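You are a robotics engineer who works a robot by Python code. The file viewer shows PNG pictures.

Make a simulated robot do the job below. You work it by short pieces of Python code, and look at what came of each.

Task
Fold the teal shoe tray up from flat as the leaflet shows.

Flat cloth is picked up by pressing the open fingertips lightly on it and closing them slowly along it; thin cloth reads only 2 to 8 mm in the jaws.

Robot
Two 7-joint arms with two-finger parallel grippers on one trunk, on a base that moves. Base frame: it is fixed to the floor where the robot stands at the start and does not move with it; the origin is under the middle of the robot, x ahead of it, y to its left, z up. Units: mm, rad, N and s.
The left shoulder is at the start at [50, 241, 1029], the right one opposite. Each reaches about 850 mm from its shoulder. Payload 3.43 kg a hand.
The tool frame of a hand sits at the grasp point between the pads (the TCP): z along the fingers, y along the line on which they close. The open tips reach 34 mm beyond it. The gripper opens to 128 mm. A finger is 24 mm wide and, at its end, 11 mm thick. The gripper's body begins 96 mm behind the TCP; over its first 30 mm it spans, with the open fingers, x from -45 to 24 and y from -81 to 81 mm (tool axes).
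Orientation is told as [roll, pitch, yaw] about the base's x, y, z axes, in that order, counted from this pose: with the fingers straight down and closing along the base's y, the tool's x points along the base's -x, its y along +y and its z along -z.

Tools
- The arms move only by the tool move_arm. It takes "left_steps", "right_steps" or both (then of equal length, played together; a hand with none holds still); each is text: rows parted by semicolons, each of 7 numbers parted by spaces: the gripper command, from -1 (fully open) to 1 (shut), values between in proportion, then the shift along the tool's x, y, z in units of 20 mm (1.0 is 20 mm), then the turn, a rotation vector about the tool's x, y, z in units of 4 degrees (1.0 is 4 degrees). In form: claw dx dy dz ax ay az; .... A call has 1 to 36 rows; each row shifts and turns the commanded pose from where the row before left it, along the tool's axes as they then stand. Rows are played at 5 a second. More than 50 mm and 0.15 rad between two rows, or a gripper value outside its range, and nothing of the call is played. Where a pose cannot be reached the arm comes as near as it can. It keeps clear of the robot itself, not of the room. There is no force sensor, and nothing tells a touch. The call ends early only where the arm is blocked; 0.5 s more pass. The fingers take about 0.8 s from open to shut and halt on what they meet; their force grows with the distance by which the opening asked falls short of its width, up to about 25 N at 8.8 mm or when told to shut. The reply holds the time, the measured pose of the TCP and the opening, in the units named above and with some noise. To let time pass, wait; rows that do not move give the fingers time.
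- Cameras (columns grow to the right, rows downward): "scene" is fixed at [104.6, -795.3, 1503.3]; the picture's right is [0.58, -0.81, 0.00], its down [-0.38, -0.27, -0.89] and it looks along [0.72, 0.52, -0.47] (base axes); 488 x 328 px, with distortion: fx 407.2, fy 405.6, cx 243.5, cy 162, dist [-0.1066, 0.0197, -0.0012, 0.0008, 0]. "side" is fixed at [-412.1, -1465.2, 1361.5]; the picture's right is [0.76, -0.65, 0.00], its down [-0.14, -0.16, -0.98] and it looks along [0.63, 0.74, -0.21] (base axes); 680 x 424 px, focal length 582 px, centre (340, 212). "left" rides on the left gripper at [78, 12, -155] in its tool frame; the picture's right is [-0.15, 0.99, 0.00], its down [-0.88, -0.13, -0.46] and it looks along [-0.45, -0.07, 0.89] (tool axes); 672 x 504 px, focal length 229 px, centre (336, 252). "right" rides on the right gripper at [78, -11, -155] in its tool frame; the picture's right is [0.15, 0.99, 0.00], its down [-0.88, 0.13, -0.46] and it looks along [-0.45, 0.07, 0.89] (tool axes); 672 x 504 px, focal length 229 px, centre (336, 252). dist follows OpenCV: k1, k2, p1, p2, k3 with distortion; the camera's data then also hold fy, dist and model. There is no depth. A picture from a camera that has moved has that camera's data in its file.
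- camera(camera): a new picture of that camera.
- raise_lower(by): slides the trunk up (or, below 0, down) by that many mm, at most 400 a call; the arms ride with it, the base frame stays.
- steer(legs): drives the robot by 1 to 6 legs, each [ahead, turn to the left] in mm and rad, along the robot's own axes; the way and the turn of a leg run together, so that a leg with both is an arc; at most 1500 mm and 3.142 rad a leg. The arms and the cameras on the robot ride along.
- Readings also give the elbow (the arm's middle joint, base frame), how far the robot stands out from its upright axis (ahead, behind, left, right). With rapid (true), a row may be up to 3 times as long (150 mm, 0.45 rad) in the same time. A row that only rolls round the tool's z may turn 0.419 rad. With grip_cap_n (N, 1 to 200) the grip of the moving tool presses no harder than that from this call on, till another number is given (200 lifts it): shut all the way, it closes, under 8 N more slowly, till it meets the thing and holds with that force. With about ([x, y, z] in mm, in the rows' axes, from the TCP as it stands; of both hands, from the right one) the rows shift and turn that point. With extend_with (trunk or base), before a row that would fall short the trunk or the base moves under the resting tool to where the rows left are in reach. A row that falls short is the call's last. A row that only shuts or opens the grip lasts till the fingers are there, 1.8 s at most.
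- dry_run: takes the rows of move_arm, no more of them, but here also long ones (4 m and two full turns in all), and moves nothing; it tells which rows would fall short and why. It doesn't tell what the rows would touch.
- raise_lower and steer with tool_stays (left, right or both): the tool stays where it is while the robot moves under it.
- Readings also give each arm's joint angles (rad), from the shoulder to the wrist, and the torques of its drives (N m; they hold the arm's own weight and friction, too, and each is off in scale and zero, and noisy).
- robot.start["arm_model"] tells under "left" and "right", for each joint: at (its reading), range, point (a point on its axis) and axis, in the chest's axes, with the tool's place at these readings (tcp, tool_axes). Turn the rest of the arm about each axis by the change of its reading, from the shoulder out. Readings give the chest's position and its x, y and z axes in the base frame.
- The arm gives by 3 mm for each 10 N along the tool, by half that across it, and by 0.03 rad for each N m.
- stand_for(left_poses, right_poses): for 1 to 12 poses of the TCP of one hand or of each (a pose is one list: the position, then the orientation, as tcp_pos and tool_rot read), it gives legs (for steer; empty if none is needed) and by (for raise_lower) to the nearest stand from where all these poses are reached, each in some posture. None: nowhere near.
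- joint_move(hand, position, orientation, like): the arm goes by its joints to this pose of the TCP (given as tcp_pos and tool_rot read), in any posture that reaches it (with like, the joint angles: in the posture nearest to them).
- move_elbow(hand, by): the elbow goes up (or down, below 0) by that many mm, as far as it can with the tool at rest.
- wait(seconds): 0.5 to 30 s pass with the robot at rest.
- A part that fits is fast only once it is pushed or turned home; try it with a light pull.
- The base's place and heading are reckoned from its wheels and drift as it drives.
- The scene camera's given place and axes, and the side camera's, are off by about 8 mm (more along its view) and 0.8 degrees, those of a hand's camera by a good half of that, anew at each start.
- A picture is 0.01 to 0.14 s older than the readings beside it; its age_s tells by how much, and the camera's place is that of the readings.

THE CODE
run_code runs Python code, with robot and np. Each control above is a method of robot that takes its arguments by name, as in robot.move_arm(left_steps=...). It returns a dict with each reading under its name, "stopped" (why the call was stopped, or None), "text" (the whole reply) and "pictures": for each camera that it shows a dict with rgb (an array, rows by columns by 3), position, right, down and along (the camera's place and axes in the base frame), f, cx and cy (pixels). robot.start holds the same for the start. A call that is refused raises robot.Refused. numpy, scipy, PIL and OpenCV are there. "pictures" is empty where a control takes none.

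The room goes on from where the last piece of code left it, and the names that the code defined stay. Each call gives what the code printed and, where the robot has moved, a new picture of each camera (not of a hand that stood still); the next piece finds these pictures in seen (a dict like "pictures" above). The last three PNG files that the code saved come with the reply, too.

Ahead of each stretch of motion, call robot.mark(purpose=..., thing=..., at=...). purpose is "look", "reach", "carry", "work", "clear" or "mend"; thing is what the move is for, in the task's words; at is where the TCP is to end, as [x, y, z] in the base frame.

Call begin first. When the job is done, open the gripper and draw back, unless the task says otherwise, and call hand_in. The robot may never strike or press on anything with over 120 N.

Request:
begin()

```text
The code runs in /workdir/runs/start0.
time: 0.0
left_tcp_pos: [273.2, 136.4, 1067.8]
left_tool_rot: [-0.001, 0.0, 0.0]
left_finger_gap: 127.9
left_joint angles: [2.073, 0.602, -1.114, 1.974, -0.827, 2.011, -1.494]
left_joint torques: [9.2, -0.63, 4.16, -3.26, 0.0, 0.07, 0.05]
left_elbow: [278.9, 405.4, 1165.2]
right_tcp_pos: [426.7, -108.7, 1128.2]
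right_tool_rot: [-0.001, 0.001, -0.002]
right_finger_gap: 127.7
right_joint angles: [2.292, 0.346, -1.562, 1.23, -0.976, 2.011, -2.117]
right_joint torques: [11.46, 0.54, 3.06, -3.67, 0.07, 0.1, 0.02]
right_elbow: [273.2, -325.9, 1226.5]
trunk travel left (down, up): [-200.0, 201.0]
robot x, y, heading: [1.1, -0.7, 0.003]
stands out: [474.0, 280.0, 470.0, 390.0]
chest position: [-0.2, 0.5, 1028.3]
chest axes: [[1.0, 0.0, 0.0], [0.0, 1.0, 0.0], [0.0, 0.0, 1.0]]
at 0 s; pictures: scene, right, left, side
```

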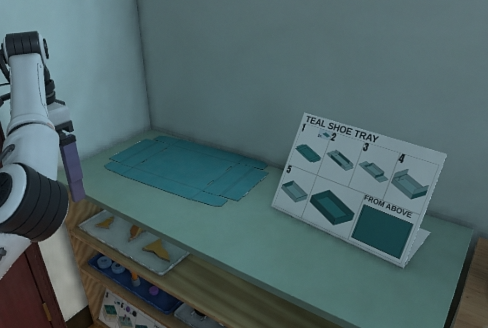

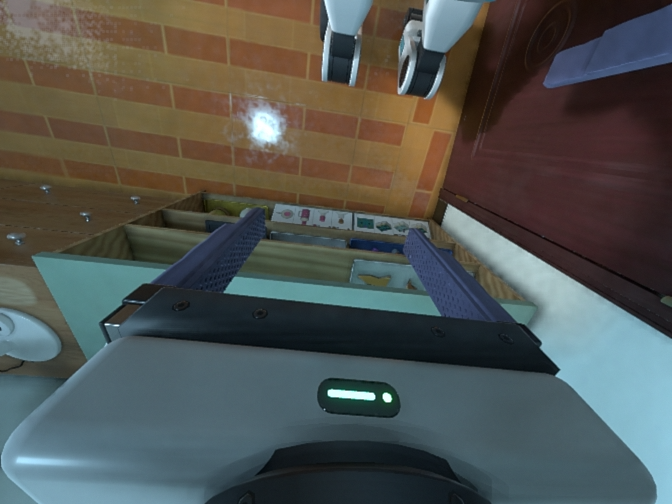

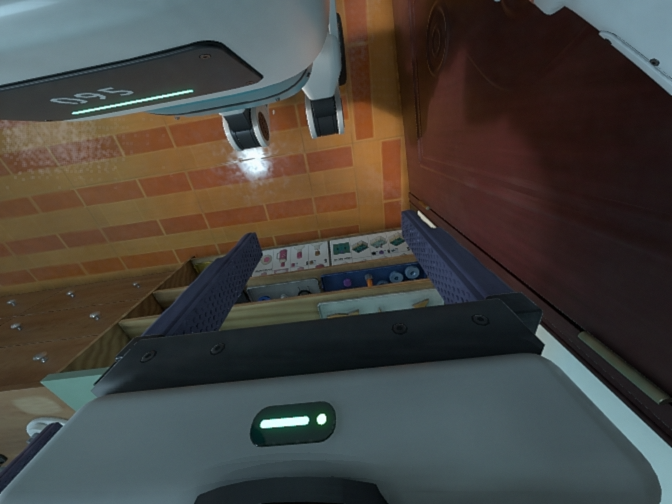

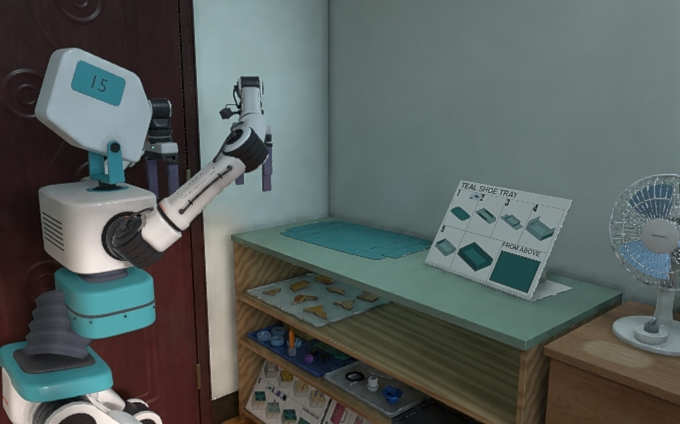

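```python
import numpy as np, cv2, json
from PIL import Image
print(robot.start.keys())
print(robot.start['arm_model'])
P=robot.start['pictures']
for k,v in P.items(): print(k,{a:(b if a!='rgb' else b.shape) for a,b in v.items()})
def avg(cam,n=8):
    ims=[robot.camera(camera=cam)['pictures'][cam] for i in range(n)]
    d=dict(ims[0]); d['rgb']=np.mean([i['rgb'].astype(float) for i in ims],0); return d
sc=avg('scene',16); sd=avg('side',16)
def crop(d,box,s,name,gain=1.0):
    im=d['rgb'] if isinstance(d,dict) else d
    x0,y0,x1,y1=box
    c=np.clip(im[y0:y1,x0:x1].astype(float)*gain,0,255).astype(np.uint8)
    c=cv2.resize(c,None,fx=s,fy=s,interpolation=cv2.INTER_CUBIC)
    Image.fromarray(c).save(name)
crop(sc,(265,105,455,275),6,'a.png',1.5)
crop(sc,(90,120,285,220),6,'b.png',1.8)
crop(sd,(415,170,585,310),6,'c.png',1.5)
```

```text
dict_keys(['stopped', 'text', 'time', 'left_tcp_pos', 'left_tool_rot', 'left_finger_gap', 'left_joint angles', 'left_joint torques', 'left_elbow', 'right_tcp_pos', 'right_tool_rot', 'right_finger_gap', 'right_joint angles', 'right_joint torques', 'right_elbow', 'trunk travel left (down, up)', 'robot x, y, heading', 'stands out', 'chest position', 'chest axes', 'pictures', 'arm_model'])
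{'left': {'at': [2.07293, 0.60284, -1.11352, 1.97467, -0.82694, 2.00992, -1.49435], 'range': [[-1.15192, 2.96706], [-0.40143, 2.56563], [-2.56563, 2.56563], [0.03491, 2.51327], [-2.86234, 2.86234], [-2.00713, 2.00713], [-3.00197, 3.00197]], 'point': [[50.0, 176.7, 0.0], [50.0, 241.1, 0.0], [117.2, 293.9, 36.9], [278.5, 402.1, 135.5], [287.0, 320.1, 188.6], [272.9, 136.0, 275.3], [272.9, 136.0, 220.3]], 'axis': [[0.0, -1.0, 0.0], [-0.4812, 0.0, 0.8766], [-0.7221, -0.567, -0.3964], [0.6512, -0.3637, -0.6661], [0.0691, 0.9025, -0.4252], [0.9971, -0.0763, 0.0], [0.0001, 0.0, 1.0]], 'slides': [False, False, False, False, False, False, False], 'tcp': [272.9, 136.0, 39.3], 'tool_axes': [[-1.0, -0.0001, 0.0001], [-0.0001, 1.0, 0.0], [-0.0001, 0.0, -1.0]]}, 'right': {'at': [2.29162, 0.3461, -1.56137, 1.22958, -0.97512, 2.00992, -2.11778], 'range': [[-1.15192, 2.96706], [-0.40143, 2.56563], [-2.56563, 2.56563], [0.03491, 2.51327], [-2.86234, 2.86234], [-2.00713, 2.00713], [-3.00197, 3.00197]], 'point': [[50.0, -176.8, 0.0], [50.0, -241.2, 0.0], [115.7, -272.7, 57.7], [274.1, -327.5, 197.1], [330.9, -266.0, 248.1], [426.9, -108.3, 334.8], [427.0, -108.3, 279.8]], 'axis': [[0.0, -1.0, 0.0], [0.66, 0.0, -0.7513], [0.7068, -0.3392, 0.6208], [-0.6623, -0.0088, 0.7492], [0.4707, 0.773, 0.4253], [-0.8541, 0.5201, -0.0001], [0.0001, 0.0, -1.0]], 'slides': [False, False, False, False, False, False, False], 'tcp': [427.0, -108.3, 98.8], 'tool_axes': [[-1.0, 0.0001, -0.0001], [0.0001, 1.0, 0.0], [0.0001, 0.0, -1.0]]}}
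scene {'position': array([ 104.6, -795.3, 1503.3]), 'right': array([ 0.5819, -0.8132,  0.    ]), 'down': array([-0.3783, -0.2707, -0.8852]), 'along': array([ 0.7199,  0.5152, -0.4651]), 'f': 407.2, 'cx': 243.5, 'cy': 162.0, 'fy': 405.6, 'dist': array([-0.1066,  0.0197, -0.0012,  0.0008,  0.    ]), 'model': 'radial', 'age_s': 0.034, 'rgb': (328, 488, 3)}
right {'position': array([ 350.1, -118.5, 1281.9]), 'right': array([-1.469e-01,  9.891e-01, -5.000e-04]), 'down': array([0.8803, 0.1309, 0.4559]), 'along': array([ 0.4511,  0.0665, -0.89  ]), 'f': 229.1, 'cx': 336.0, 'cy': 252.0, 'age_s': 0.021, 'rgb': (504, 672, 3)}
left {'position': array([ 194.8,  147.2, 1223.3]), 'right': array([1.463e-01, 9.892e-01, 9.000e-04]), 'down': array([ 0.8807, -0.1306,  0.4553]), 'along': array([ 0.4506, -0.0658, -0.8903]), 'f': 229.1, 'cx': 336.0, 'cy': 252.0, 'age_s': 0.022, 'rgb': (504, 672, 3)}
side {'position': array([ -412.1, -1465.2,  1361.5]), 'right': array([ 0.762 , -0.6476,  0.    ]), 'down': array([-0.1369, -0.161 , -0.9774]), 'along': array([ 0.633 ,  0.7448, -0.2113]), 'f': 582.5, 'cx': 340.0, 'cy': 212.0, 'age_s': 0.029, 'rgb': (424, 680, 3)}
at 0 s; pictures: a.png, b.png, c.png
```

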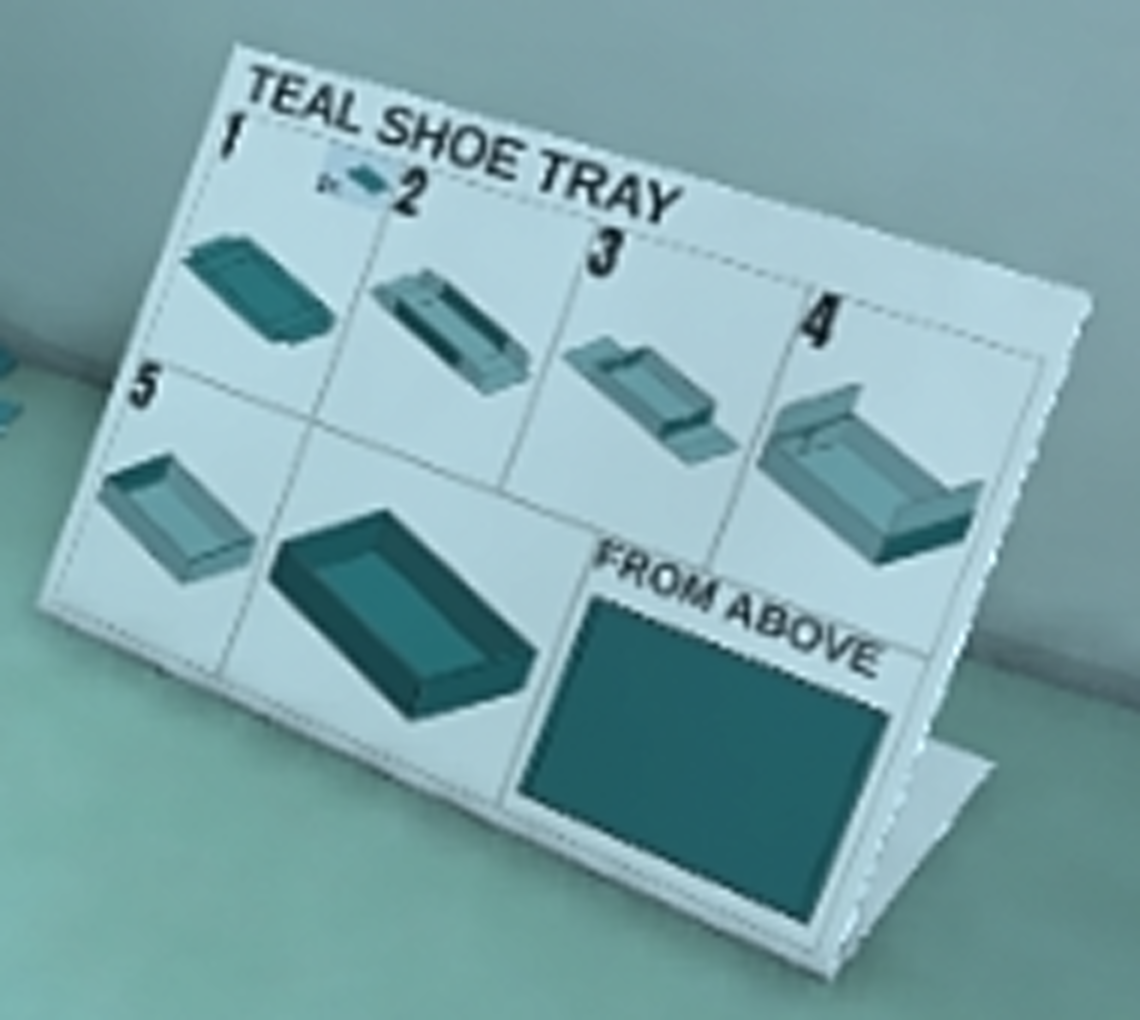

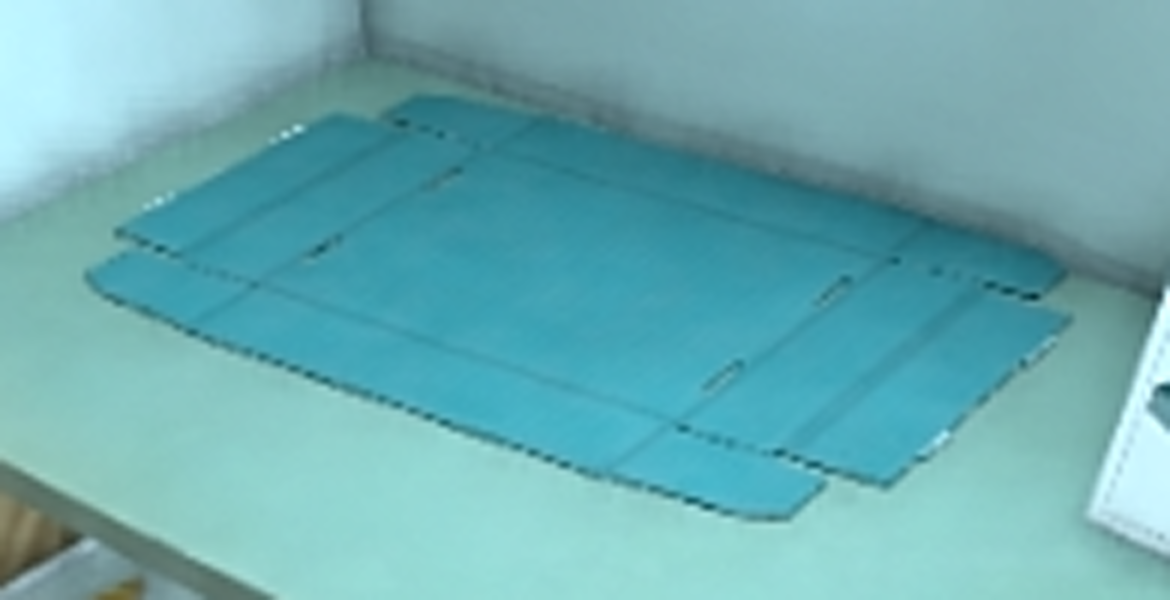

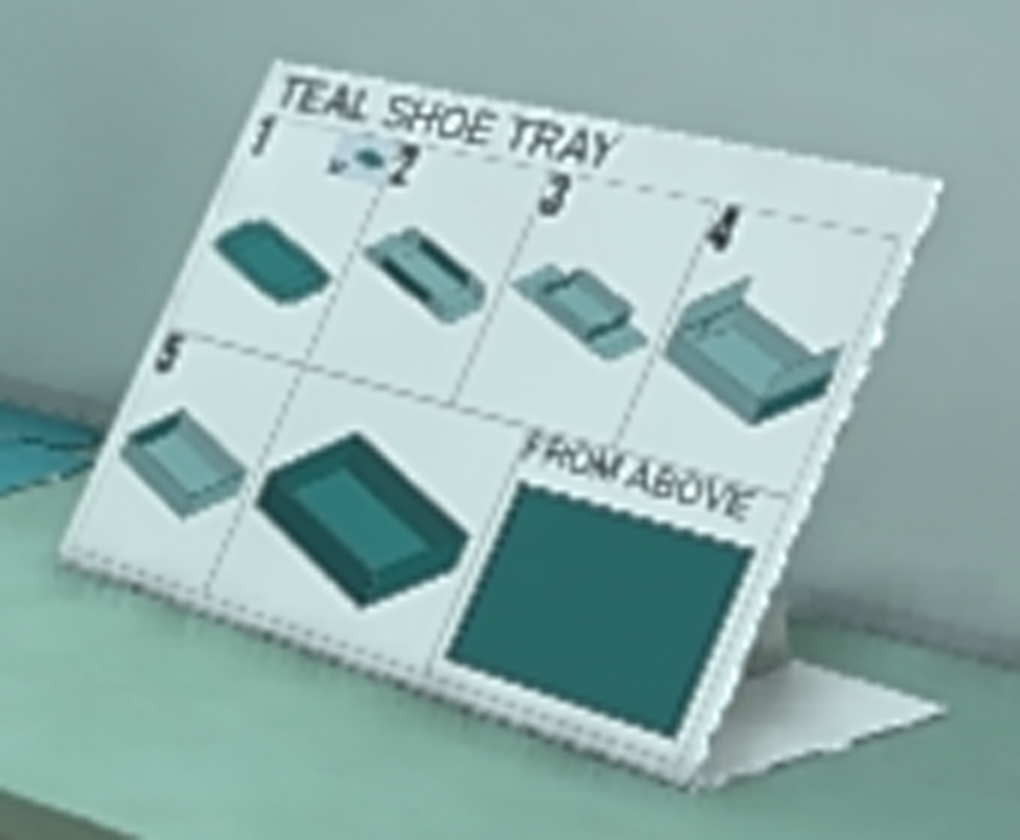

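```python
crop(sd,(225,205,445,275),6,'a.png',1.8)
crop(sc,(265,125,365,225),11,'b.png',1.5)
crop(sc,(345,145,445,225),11,'c.png',1.5)
```

```text
at 0 s; pictures: a.png, b.png, c.png
```

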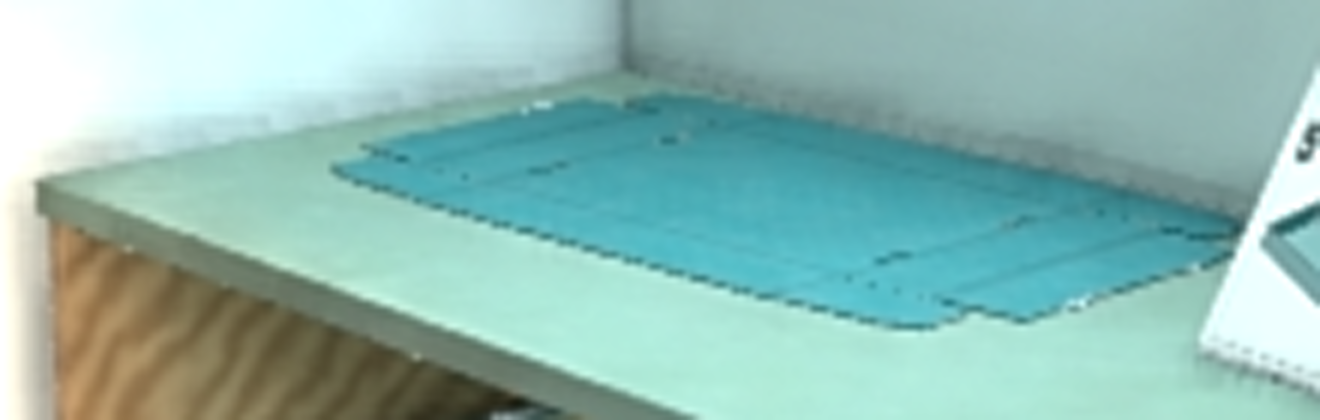

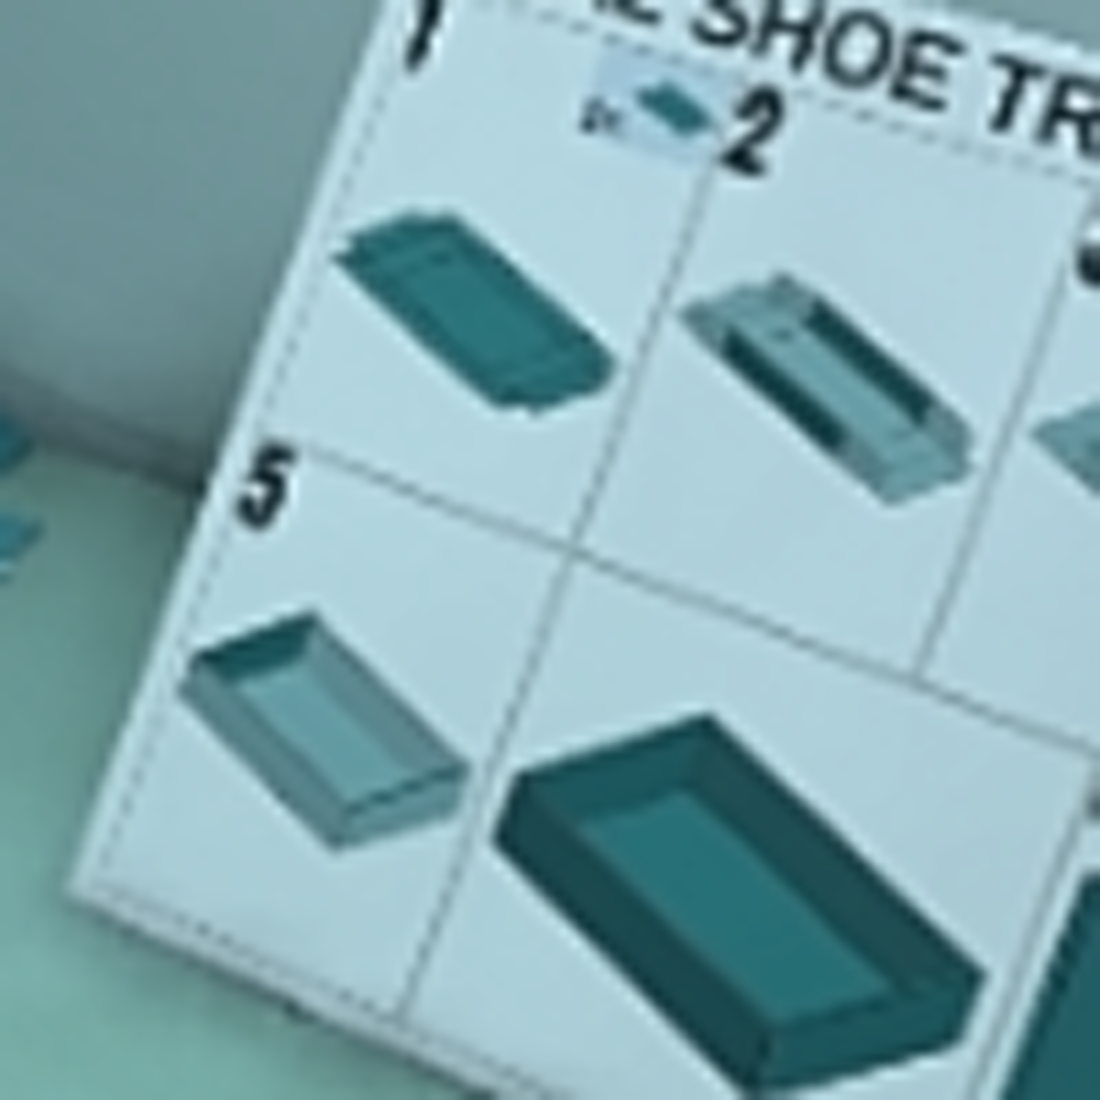

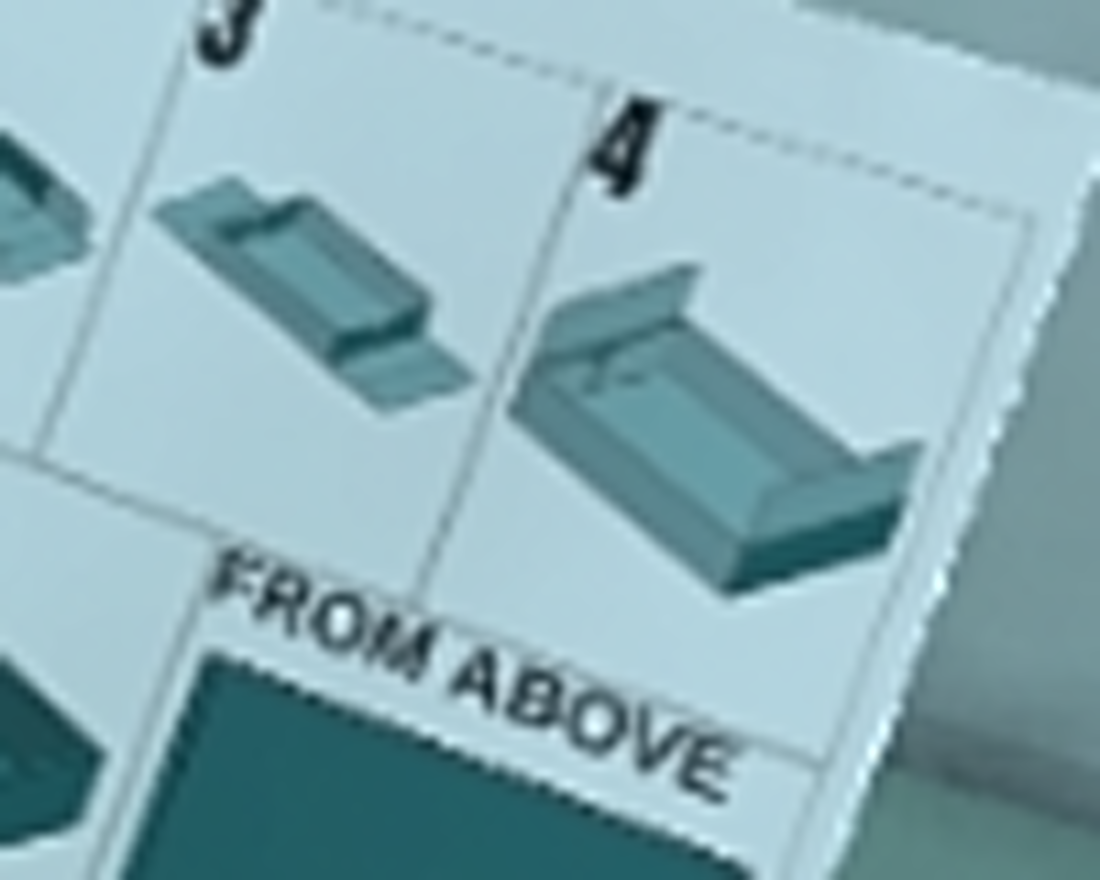

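```python
from scipy.spatial.transform import Rotation as Rot
def ray(d,u,v):
    f=d['f']; fy=d.get('fy',f)
    if 'dist' in d:
        K=np.array([[f,0,d['cx']],[0,fy,d['cy']],[0,0,1]])
        x,y=cv2.undistortPoints(np.array([[[u,v]]],float),K,np.array(d['dist'],float))[0,0]
    else: x,y=(u-d['cx'])/f,(v-d['cy'])/fy
    r=x*d['right']+y*d['down']+d['along']
    return np.array(d['position'],float), r/np.linalg.norm(r)
def proj(d,p):
    p=np.atleast_2d(np.array(p,float))-d['position']
    x=p@d['right'];y=p@d['down'];z=p@d['along']
    x=x/z;y=y/z
    if 'dist' in d:
        k1,k2,p1,p2,k3=d['dist'];r2=x*x+y*y;g=1+k1*r2+k2*r2*r2+k3*r2**3
        x,y=x*g+2*p1*x*y+p2*(r2+2*x*x),y*g+p1*(r2+2*y*y)+2*p2*x*y
    return np.stack([d['cx']+d['f']*x,d['cy']+d.get('fy',d['f'])*y],1)
def tri(obs):
    A=np.zeros((3,3));b=np.zeros(3);rs=[]
    for d,u,v in obs:
        o,r=ray(d,u,v);M=np.eye(3)-np.outer(r,r);A+=M;b+=M@o;rs.append((o,M))
    p=np.linalg.solve(A,b)
    return p,[round(float(np.linalg.norm(M@(p-o))),1) for o,M in rs]
def onz(d,u,v,z):
    o,r=ray(d,u,v);return o+r*(z-o[2])/r[2]
def un(u,v,x0,y0,s): return (x0+(u+.5)/s-.5, y0+(v+.5)/s-.5)
np.set_printoptions(precision=1,suppress=True,linewidth=150)
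pairs={'near-left inner wall corner':((115,234),(362,149)),'near-right inner corner':((887,486),(1025,322)),'far-left inner':((337,114),(580,98)),'room corner':((368,55),(627,70)),'ear R':((826,481),(975,311)),'ear L':((85,275),(331,168)),'slot RN':((725,375),(893,259)),'slot LN':((323,247),(548,168)),'slot LF':((443,178),(673,140)),'leaflet':((1088,517),(1200,350))}
for k,(a,b) in pairs.items():
    print(k,tri([(sc,*un(*a,90,120,6)),(sd,*un(*b,225,205,6))]))
print(tri([(sc,*un(238,43,265,105,6)),(sd,*un(278,60,415,170,6))]))
print(tri([(sc,*un(1092,293,265,105,6)),(sd,*un(943,182,415,170,6))]))
print(tri([(sc,*un(832,980,265,105,6)),(sd,*un(692,790,415,170,6))]))
print(tri([(sc,*un(995,766,265,105,6)),(sd,*un(947,709,415,170,6))]))
```

```text
near-left inner wall corner (array([928.7, 451. , 784.4]), [7.5, 7.5])
near-right inner corner (array([ 968. , -144.3,  792.9]), [8.5, 8.5])
far-left inner (array([1135.4,  467.1,  787.8]), [9.6, 9.6])
room corner (array([1234.7,  538.8,  781.9]), [6.9, 6.9])
ear R (array([ 951.9, -118.1,  795.7]), [6.7, 6.7])
ear L (array([881.1, 419.6, 784.7]), [7.2, 7.2])
slot RN (array([1006.9,    1.7,  791.7]), [10.6, 10.6])
slot LN (array([990.1, 319.9, 787.3]), [9.1, 9.1])
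slot LF (array([1106.5,  329.1,  787.1]), [8.7, 8.7])
leaflet (array([ 998.4, -249.2,  796.2]), [9.6, 9.6])
(array([1142.7, -268.6, 1063.3]), [9.4, 9.4])
(array([1085.5, -689.9, 1066.3]), [10.6, 10.6])
(array([ 940.1, -674.8,  803.3]), [10.8, 10.8])
(array([1123.9, -696.3,  806.3]), [11.6, 11.6])
at 0 s; pictures: none, as the robot has not moved
```

```python
def ortho(d,z,xr,yr,s,name=None,gain=1.5,grid=50):
    # picture: up = +x, left = +y
    xs=np.arange(xr[1],xr[0],-1/s);ys=np.arange(yr[1],yr[0],-1/s)
    X,Y=np.meshgrid(xs,ys,indexing='ij')
    pts=np.stack([X.ravel(),Y.ravel(),np.full(X.size,z)],1)
    uv=proj(d,pts).astype(np.float32)
    behind=((pts-d['position'])@d['along'])<1
    uv[behind]=-10
    im=cv2.remap(d['rgb'].astype(np.float32),uv[:,0].reshape(X.shape),uv[:,1].reshape(X.shape),cv2.INTER_CUBIC)
    im=np.clip(im*gain,0,255).astype(np.uint8).copy()
    if grid:
        for x in range(int(np.ceil(xr[0]/grid))*grid,int(xr[1]),grid):
            r=int((xr[1]-x)*s);cv2.line(im,(0,r),(12,r),(255,255,0),1);cv2.putText(im,str(x),(14,r+4),0,.4,(255,255,0),1)
            for y in range(int(np.ceil(yr[0]/grid))*grid,int(yr[1]),grid):
                c=int((yr[1]-y)*s);cv2.circle(im,(c,r),1,(255,0,0),-1)
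        for y in range(int(np.ceil(yr[0]/grid))*grid,int(yr[1]),grid):
            c=int((yr[1]-y)*s);cv2.line(im,(c,0),(c,12),(255,255,0),1);cv2.putText(im,str(y),(c-12,24),0,.4,(255,255,0),1)
    if name: Image.fromarray(im).save(name)
    return im
ortho(sc,790,(700,1300),(-400,650),1.3,'a.png');
ortho(sd,790,(600,1300),(-400,700),1.2,'b.png');
```

```text
at 0 s; pictures: a.png, b.png
```

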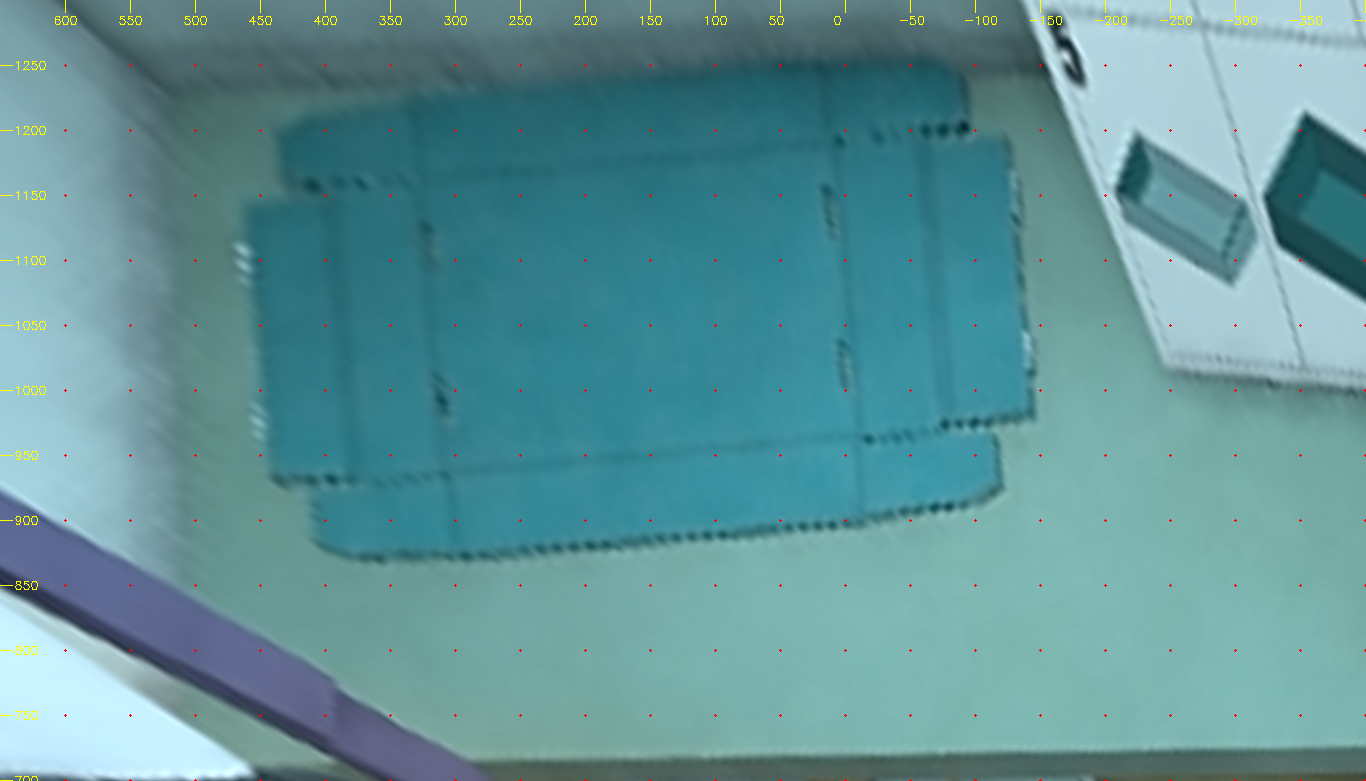

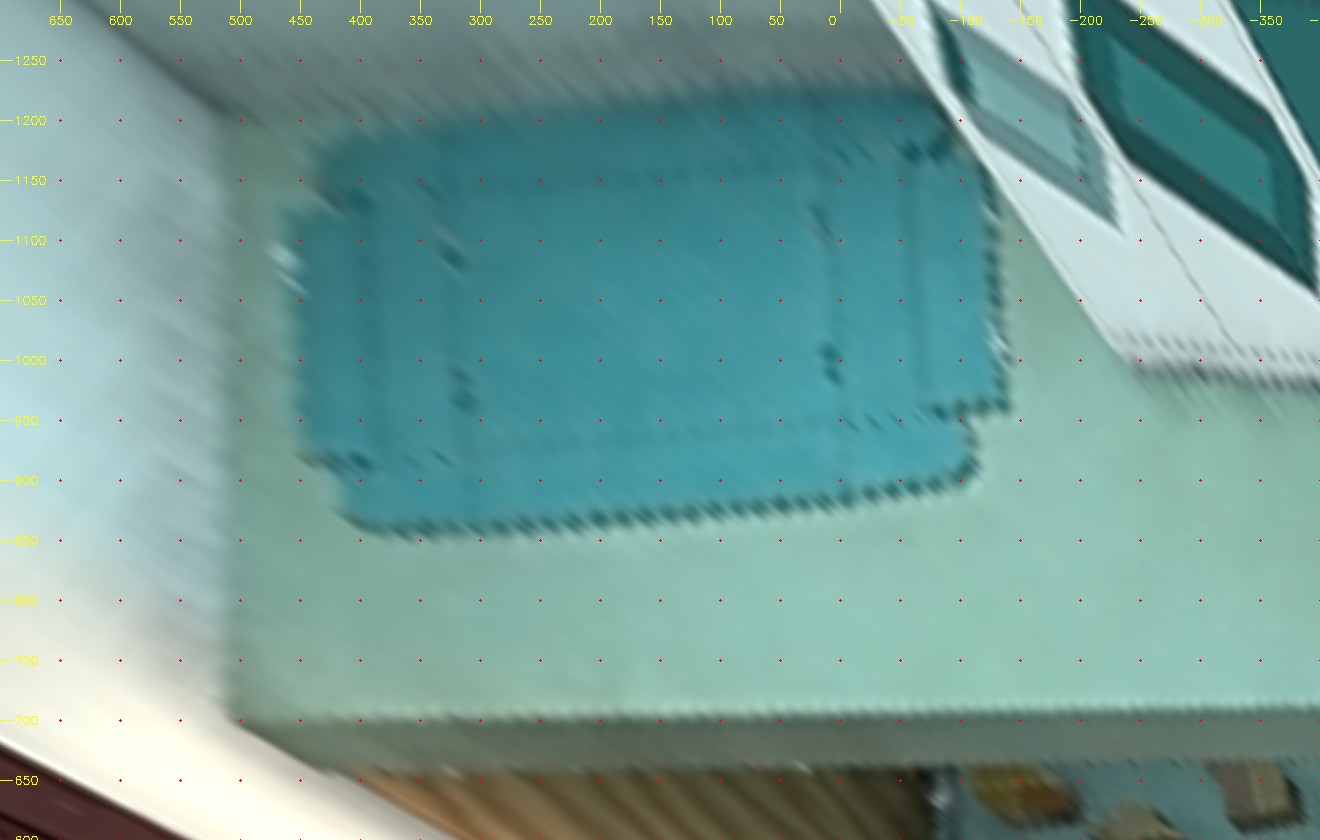

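```python
rr=avg('right',8); ll=avg('left',8)
crop(sd,(130,65,300,215),7,'a.png',1.6)
crop(rr,(130,0,672,360),2.3,'b.png',1.6)
crop(sc,(0,20,130,220),5,'c.png',1.7)
```

```text
at 0 s; pictures: a.png, b.png, c.png
```

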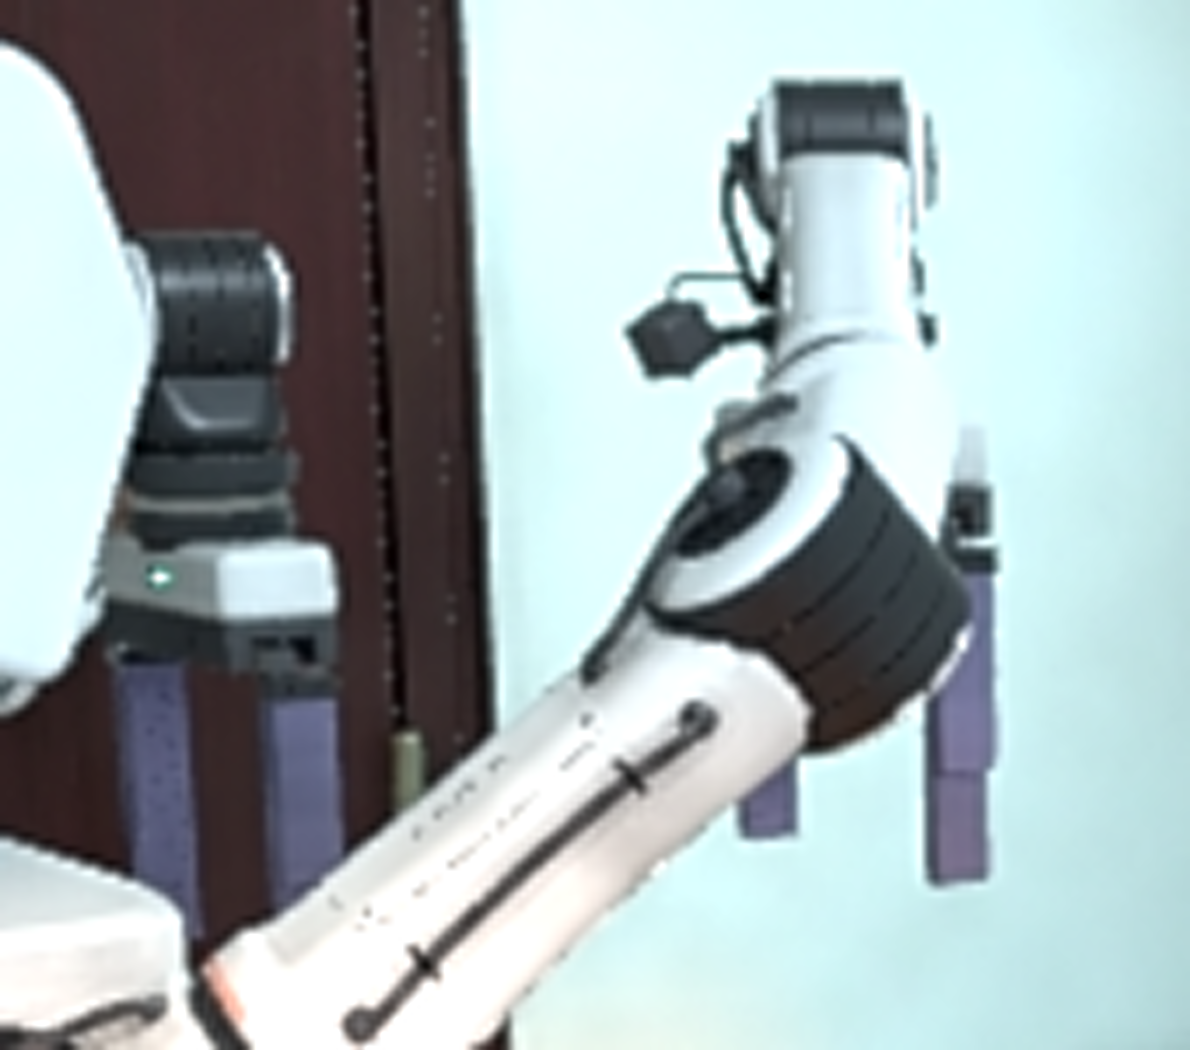

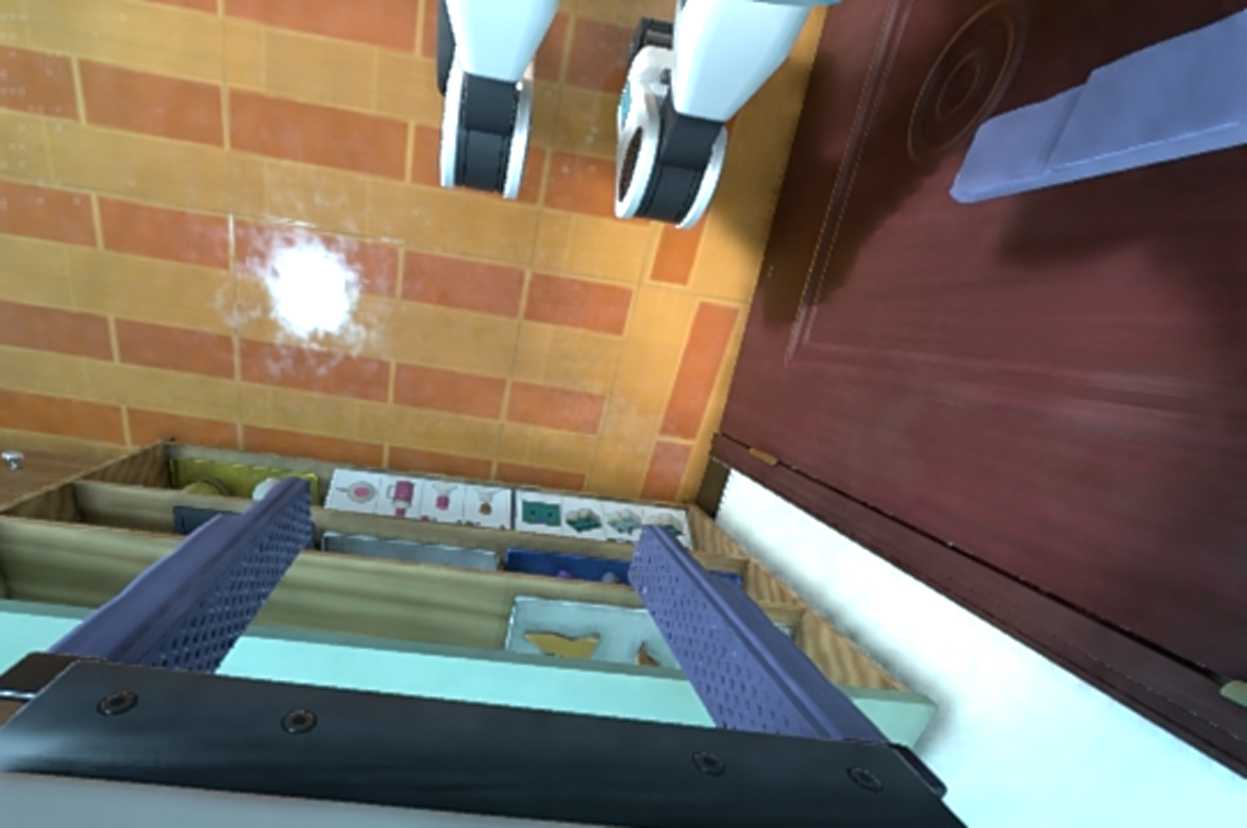

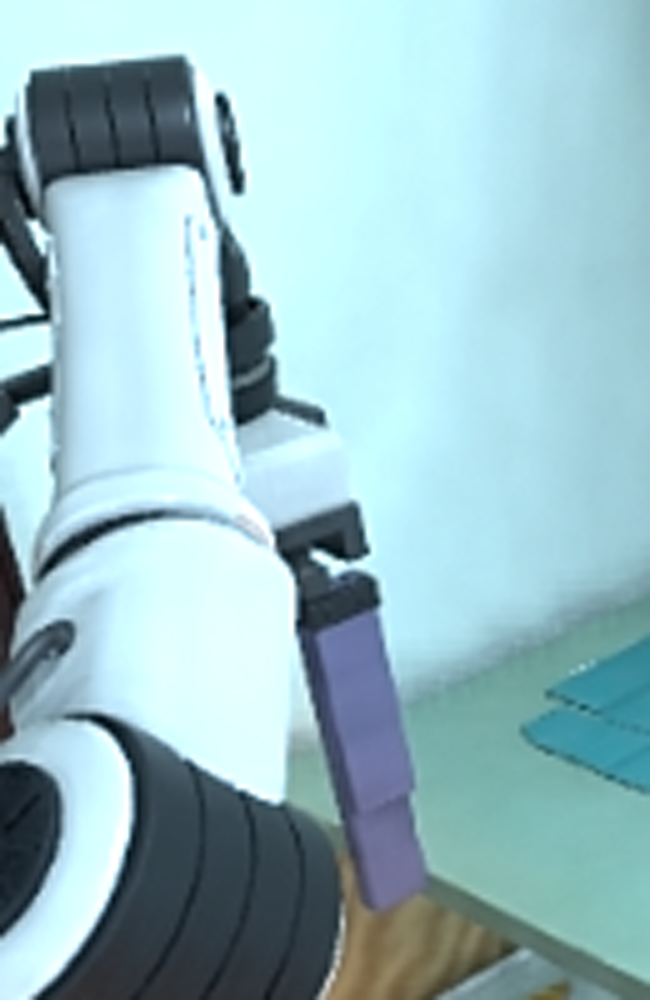

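```python
print('wheels',tri([(rr,341,84),(ll,249,150)]),tri([(rr,420,97),(ll,325,136)]))
print('shelf top left corner',tri([(rr,537,307),(sd,231.3,235)]),tri([(rr,537,307),(sd,231.3,235),(sc,58,168)]))
print('shelf top right corner',tri([(rr,33,256),(ll,41,381),(sd,527,341)]))
print('shelf foot R',tri([(rr,203,192),(ll,191,257)]), onz(rr,203,192,0),onz(rr,433,219,0),onz(rr,440,190,0),onz(rr,488,2,0),onz(ll,408,190,0),onz(ll,392,5,0))
print(robot.stand_for(left_poses=[[1050,220,824,0,0,0]],right_poses=[[1050,80,824,0,0,0]])['text'])
print(robot.stand_for(right_poses=[[1020,150,824,0,0,0]])['text'])
ortho(rr,0,(-100,900),(-700,700),0.9,'a.png',grid=100);
Image.fromarray(np.clip(cv2.resize(sd['rgb'],None,fx=2,fy=2)*1.4,0,255).astype(np.uint8)).save('b.png')
```

```text
wheels (array([ 204.5, -127.6,  427.9]), [8.5, 8.5]) (array([201.5, 118.2, 434.4]), [9.3, 9.3])
shelf top left corner (array([684.3, 481. , 795.9]), [2.6, 2.6]) (array([711.6, 497.5, 794.5]), [23.6, 14.2, 37.3])
shelf top right corner (array([ 709.3, -802.3,  796. ]), [4.8, 4.5, 0.7])
shelf foot R (array([ 727.3, -809.8,    3.8]), [11.3, 11.3]) [ 738.6 -807.     0. ] [701.6 507.    0. ] [535.  488.7   0. ] [-210.5  417.1    0. ] [506.6 485.8   0. ] [-215.5  427.8    0. ]
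legs: None
by: None
legs: [[375.0, 0.0], [0.0, 1.047]]
by: 0.0
at 0 s; pictures: scene, side, a.png, b.png
```

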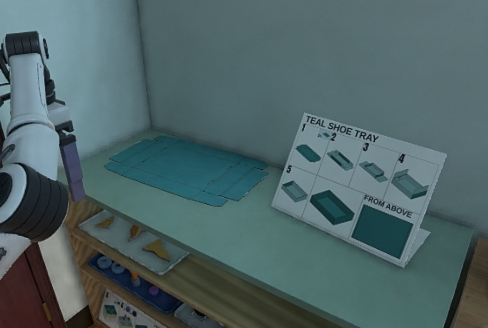

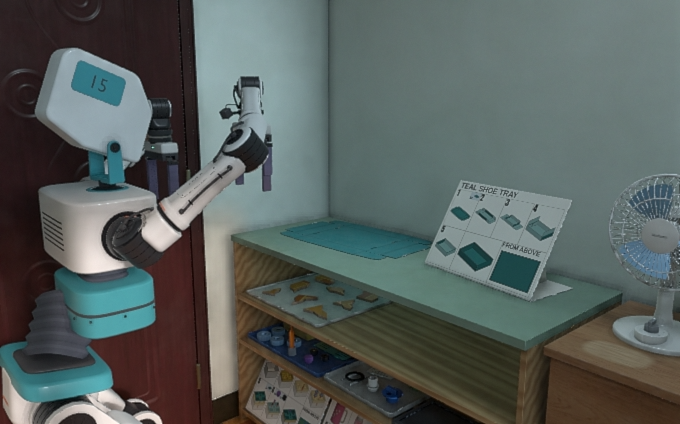

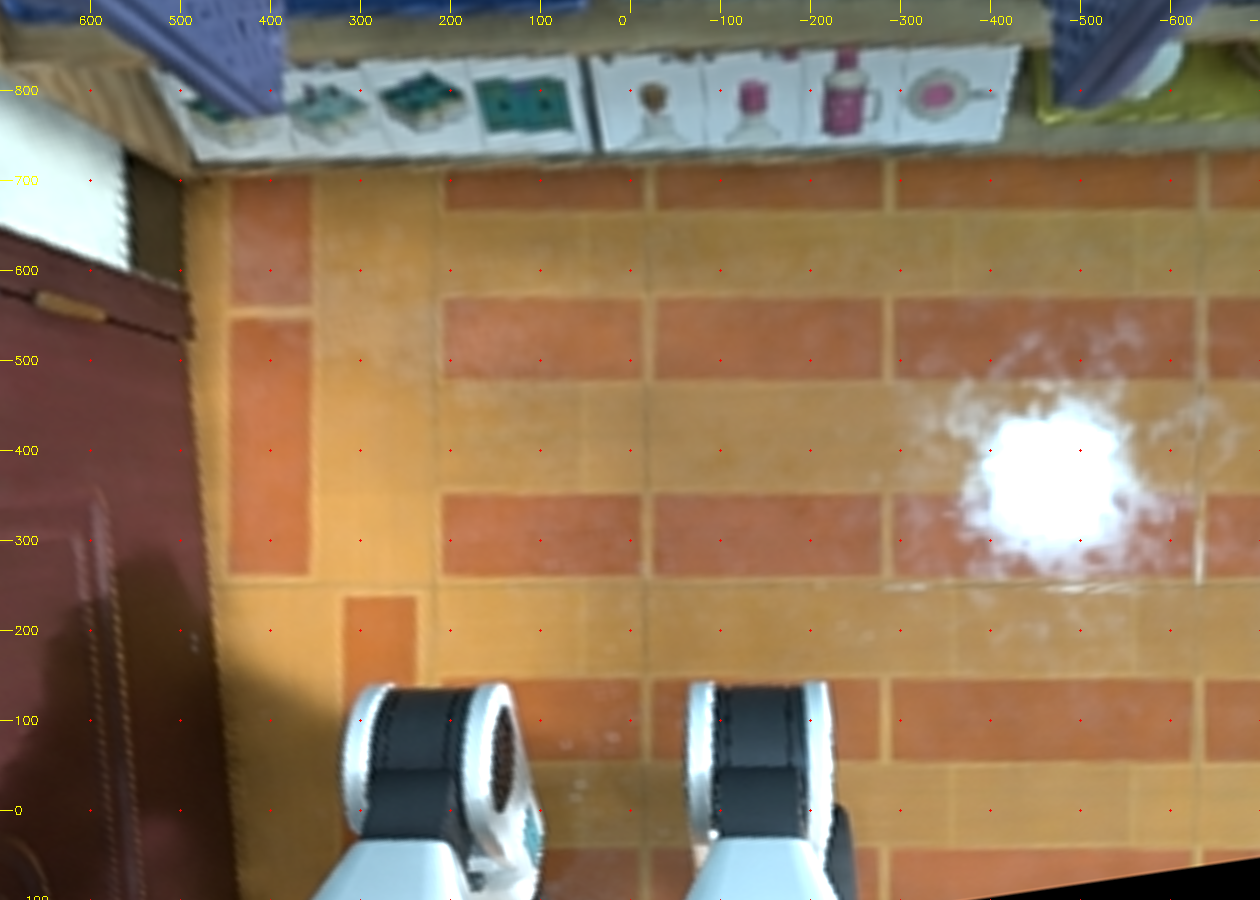

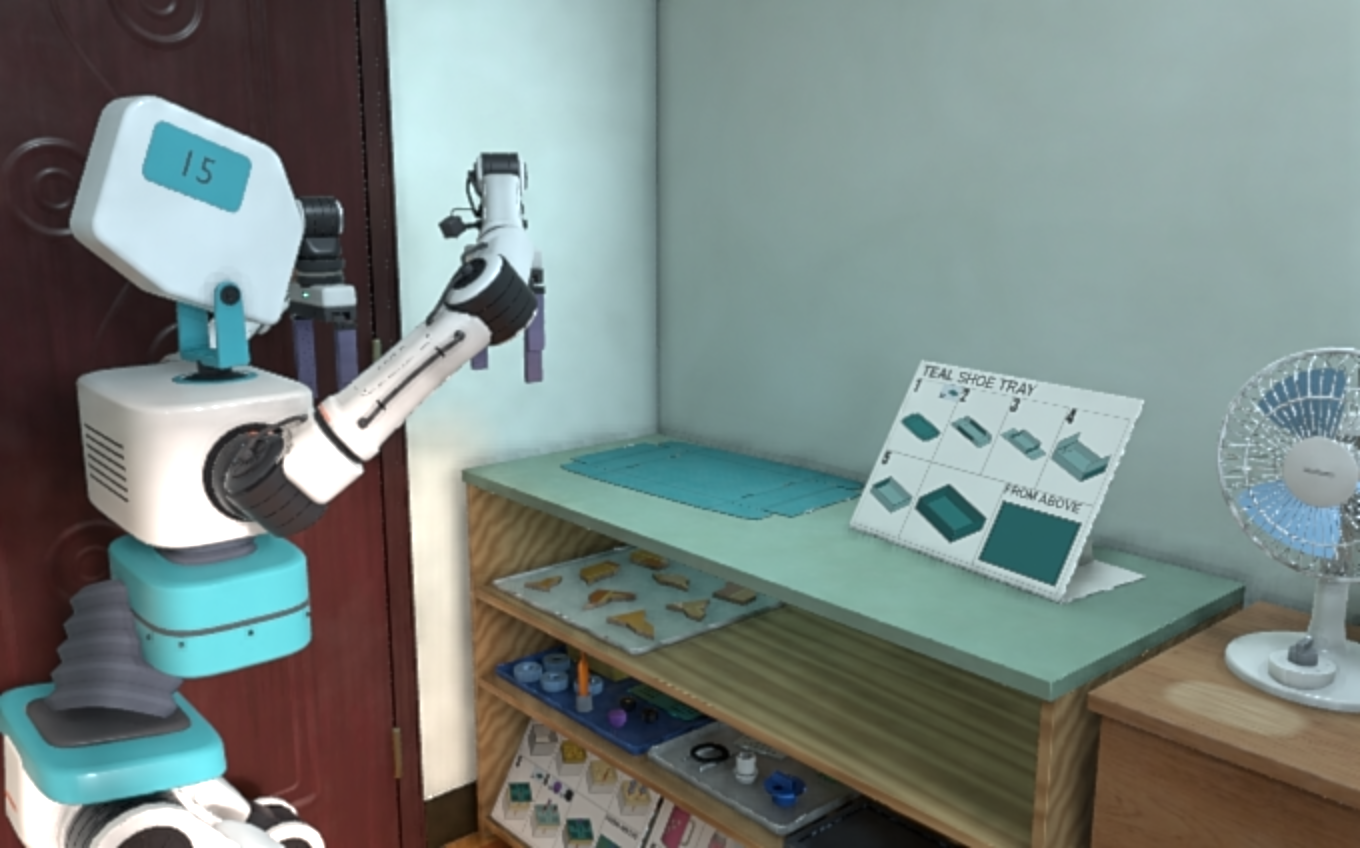

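```python
R0=np.diag([-1.,1,-1])
def RM(rpy): return Rot.from_euler('xyz',rpy).as_matrix()@R0
def RPY(R): return Rot.from_matrix(R@R0).as_euler('xyz')
def RD(r=0,p=0,y=0): return RM(np.radians([r,p,y]))
def ony(d,u,v,y):
    o,r=ray(d,u,v);return o+r*(y-o[1])/r[1]
print('waist front',[ony(sd,136,285,y) for y in(-100,-130)],[ony(sd,155,278,y) for y in(100,130)])
print('chest front',[ony(sd,155,196,y) for y in(100,130,160)])
print('hip front',[ony(sd,112,370,y) for y in(100,130,160)])
r=robot.dry_run(left_steps='-1 -10 0 10 0 0 0');print(r.keys());print(r['text'])
r=robot.dry_run(left_steps='-1 -20 0 12 0 0 0');print(r['text'])
crop(rr,(520,0,672,110),8,'a.png',1.6)
crop(rr,(200,190,300,260),10,'b.png',1.8)
crop(ll,(370,0,672,400),2.5,'c.png',1.8)
```

```text
waist front [array([  88.7, -100. ,  882.5]), array([  77.6, -130. ,  893.1])] [array([218.3, 100. , 820.8]), array([230.4, 130. , 810.4])]
chest front [array([ 234.9,  100. , 1059.2]), array([ 247.4,  130. , 1053.4]), array([ 259.8,  160. , 1047.6])]
hip front [array([ 75.9, 100. , 580.4]), array([ 85.2, 130. , 565.4]), array([ 94.6, 160. , 550.4])]
dict_keys(['stopped', 'text', 'every row is in reach', 'pictures'])
every row is in reach
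left hand would fall short: row 1 (row 1: the arm is stretched; short by 26.0 mm and 0.0 rad; no clear posture reaches the last pose from here; it does with the base 100.0 mm ahead and 0.0 to the left; it does with the tool turned by [0.0, -0.524, 0.0] rad about the base axes; with extend_with the robot looks for a place from which the rows are in reach)
at 0 s; pictures: scene, side, a.png, b.png, c.png
```

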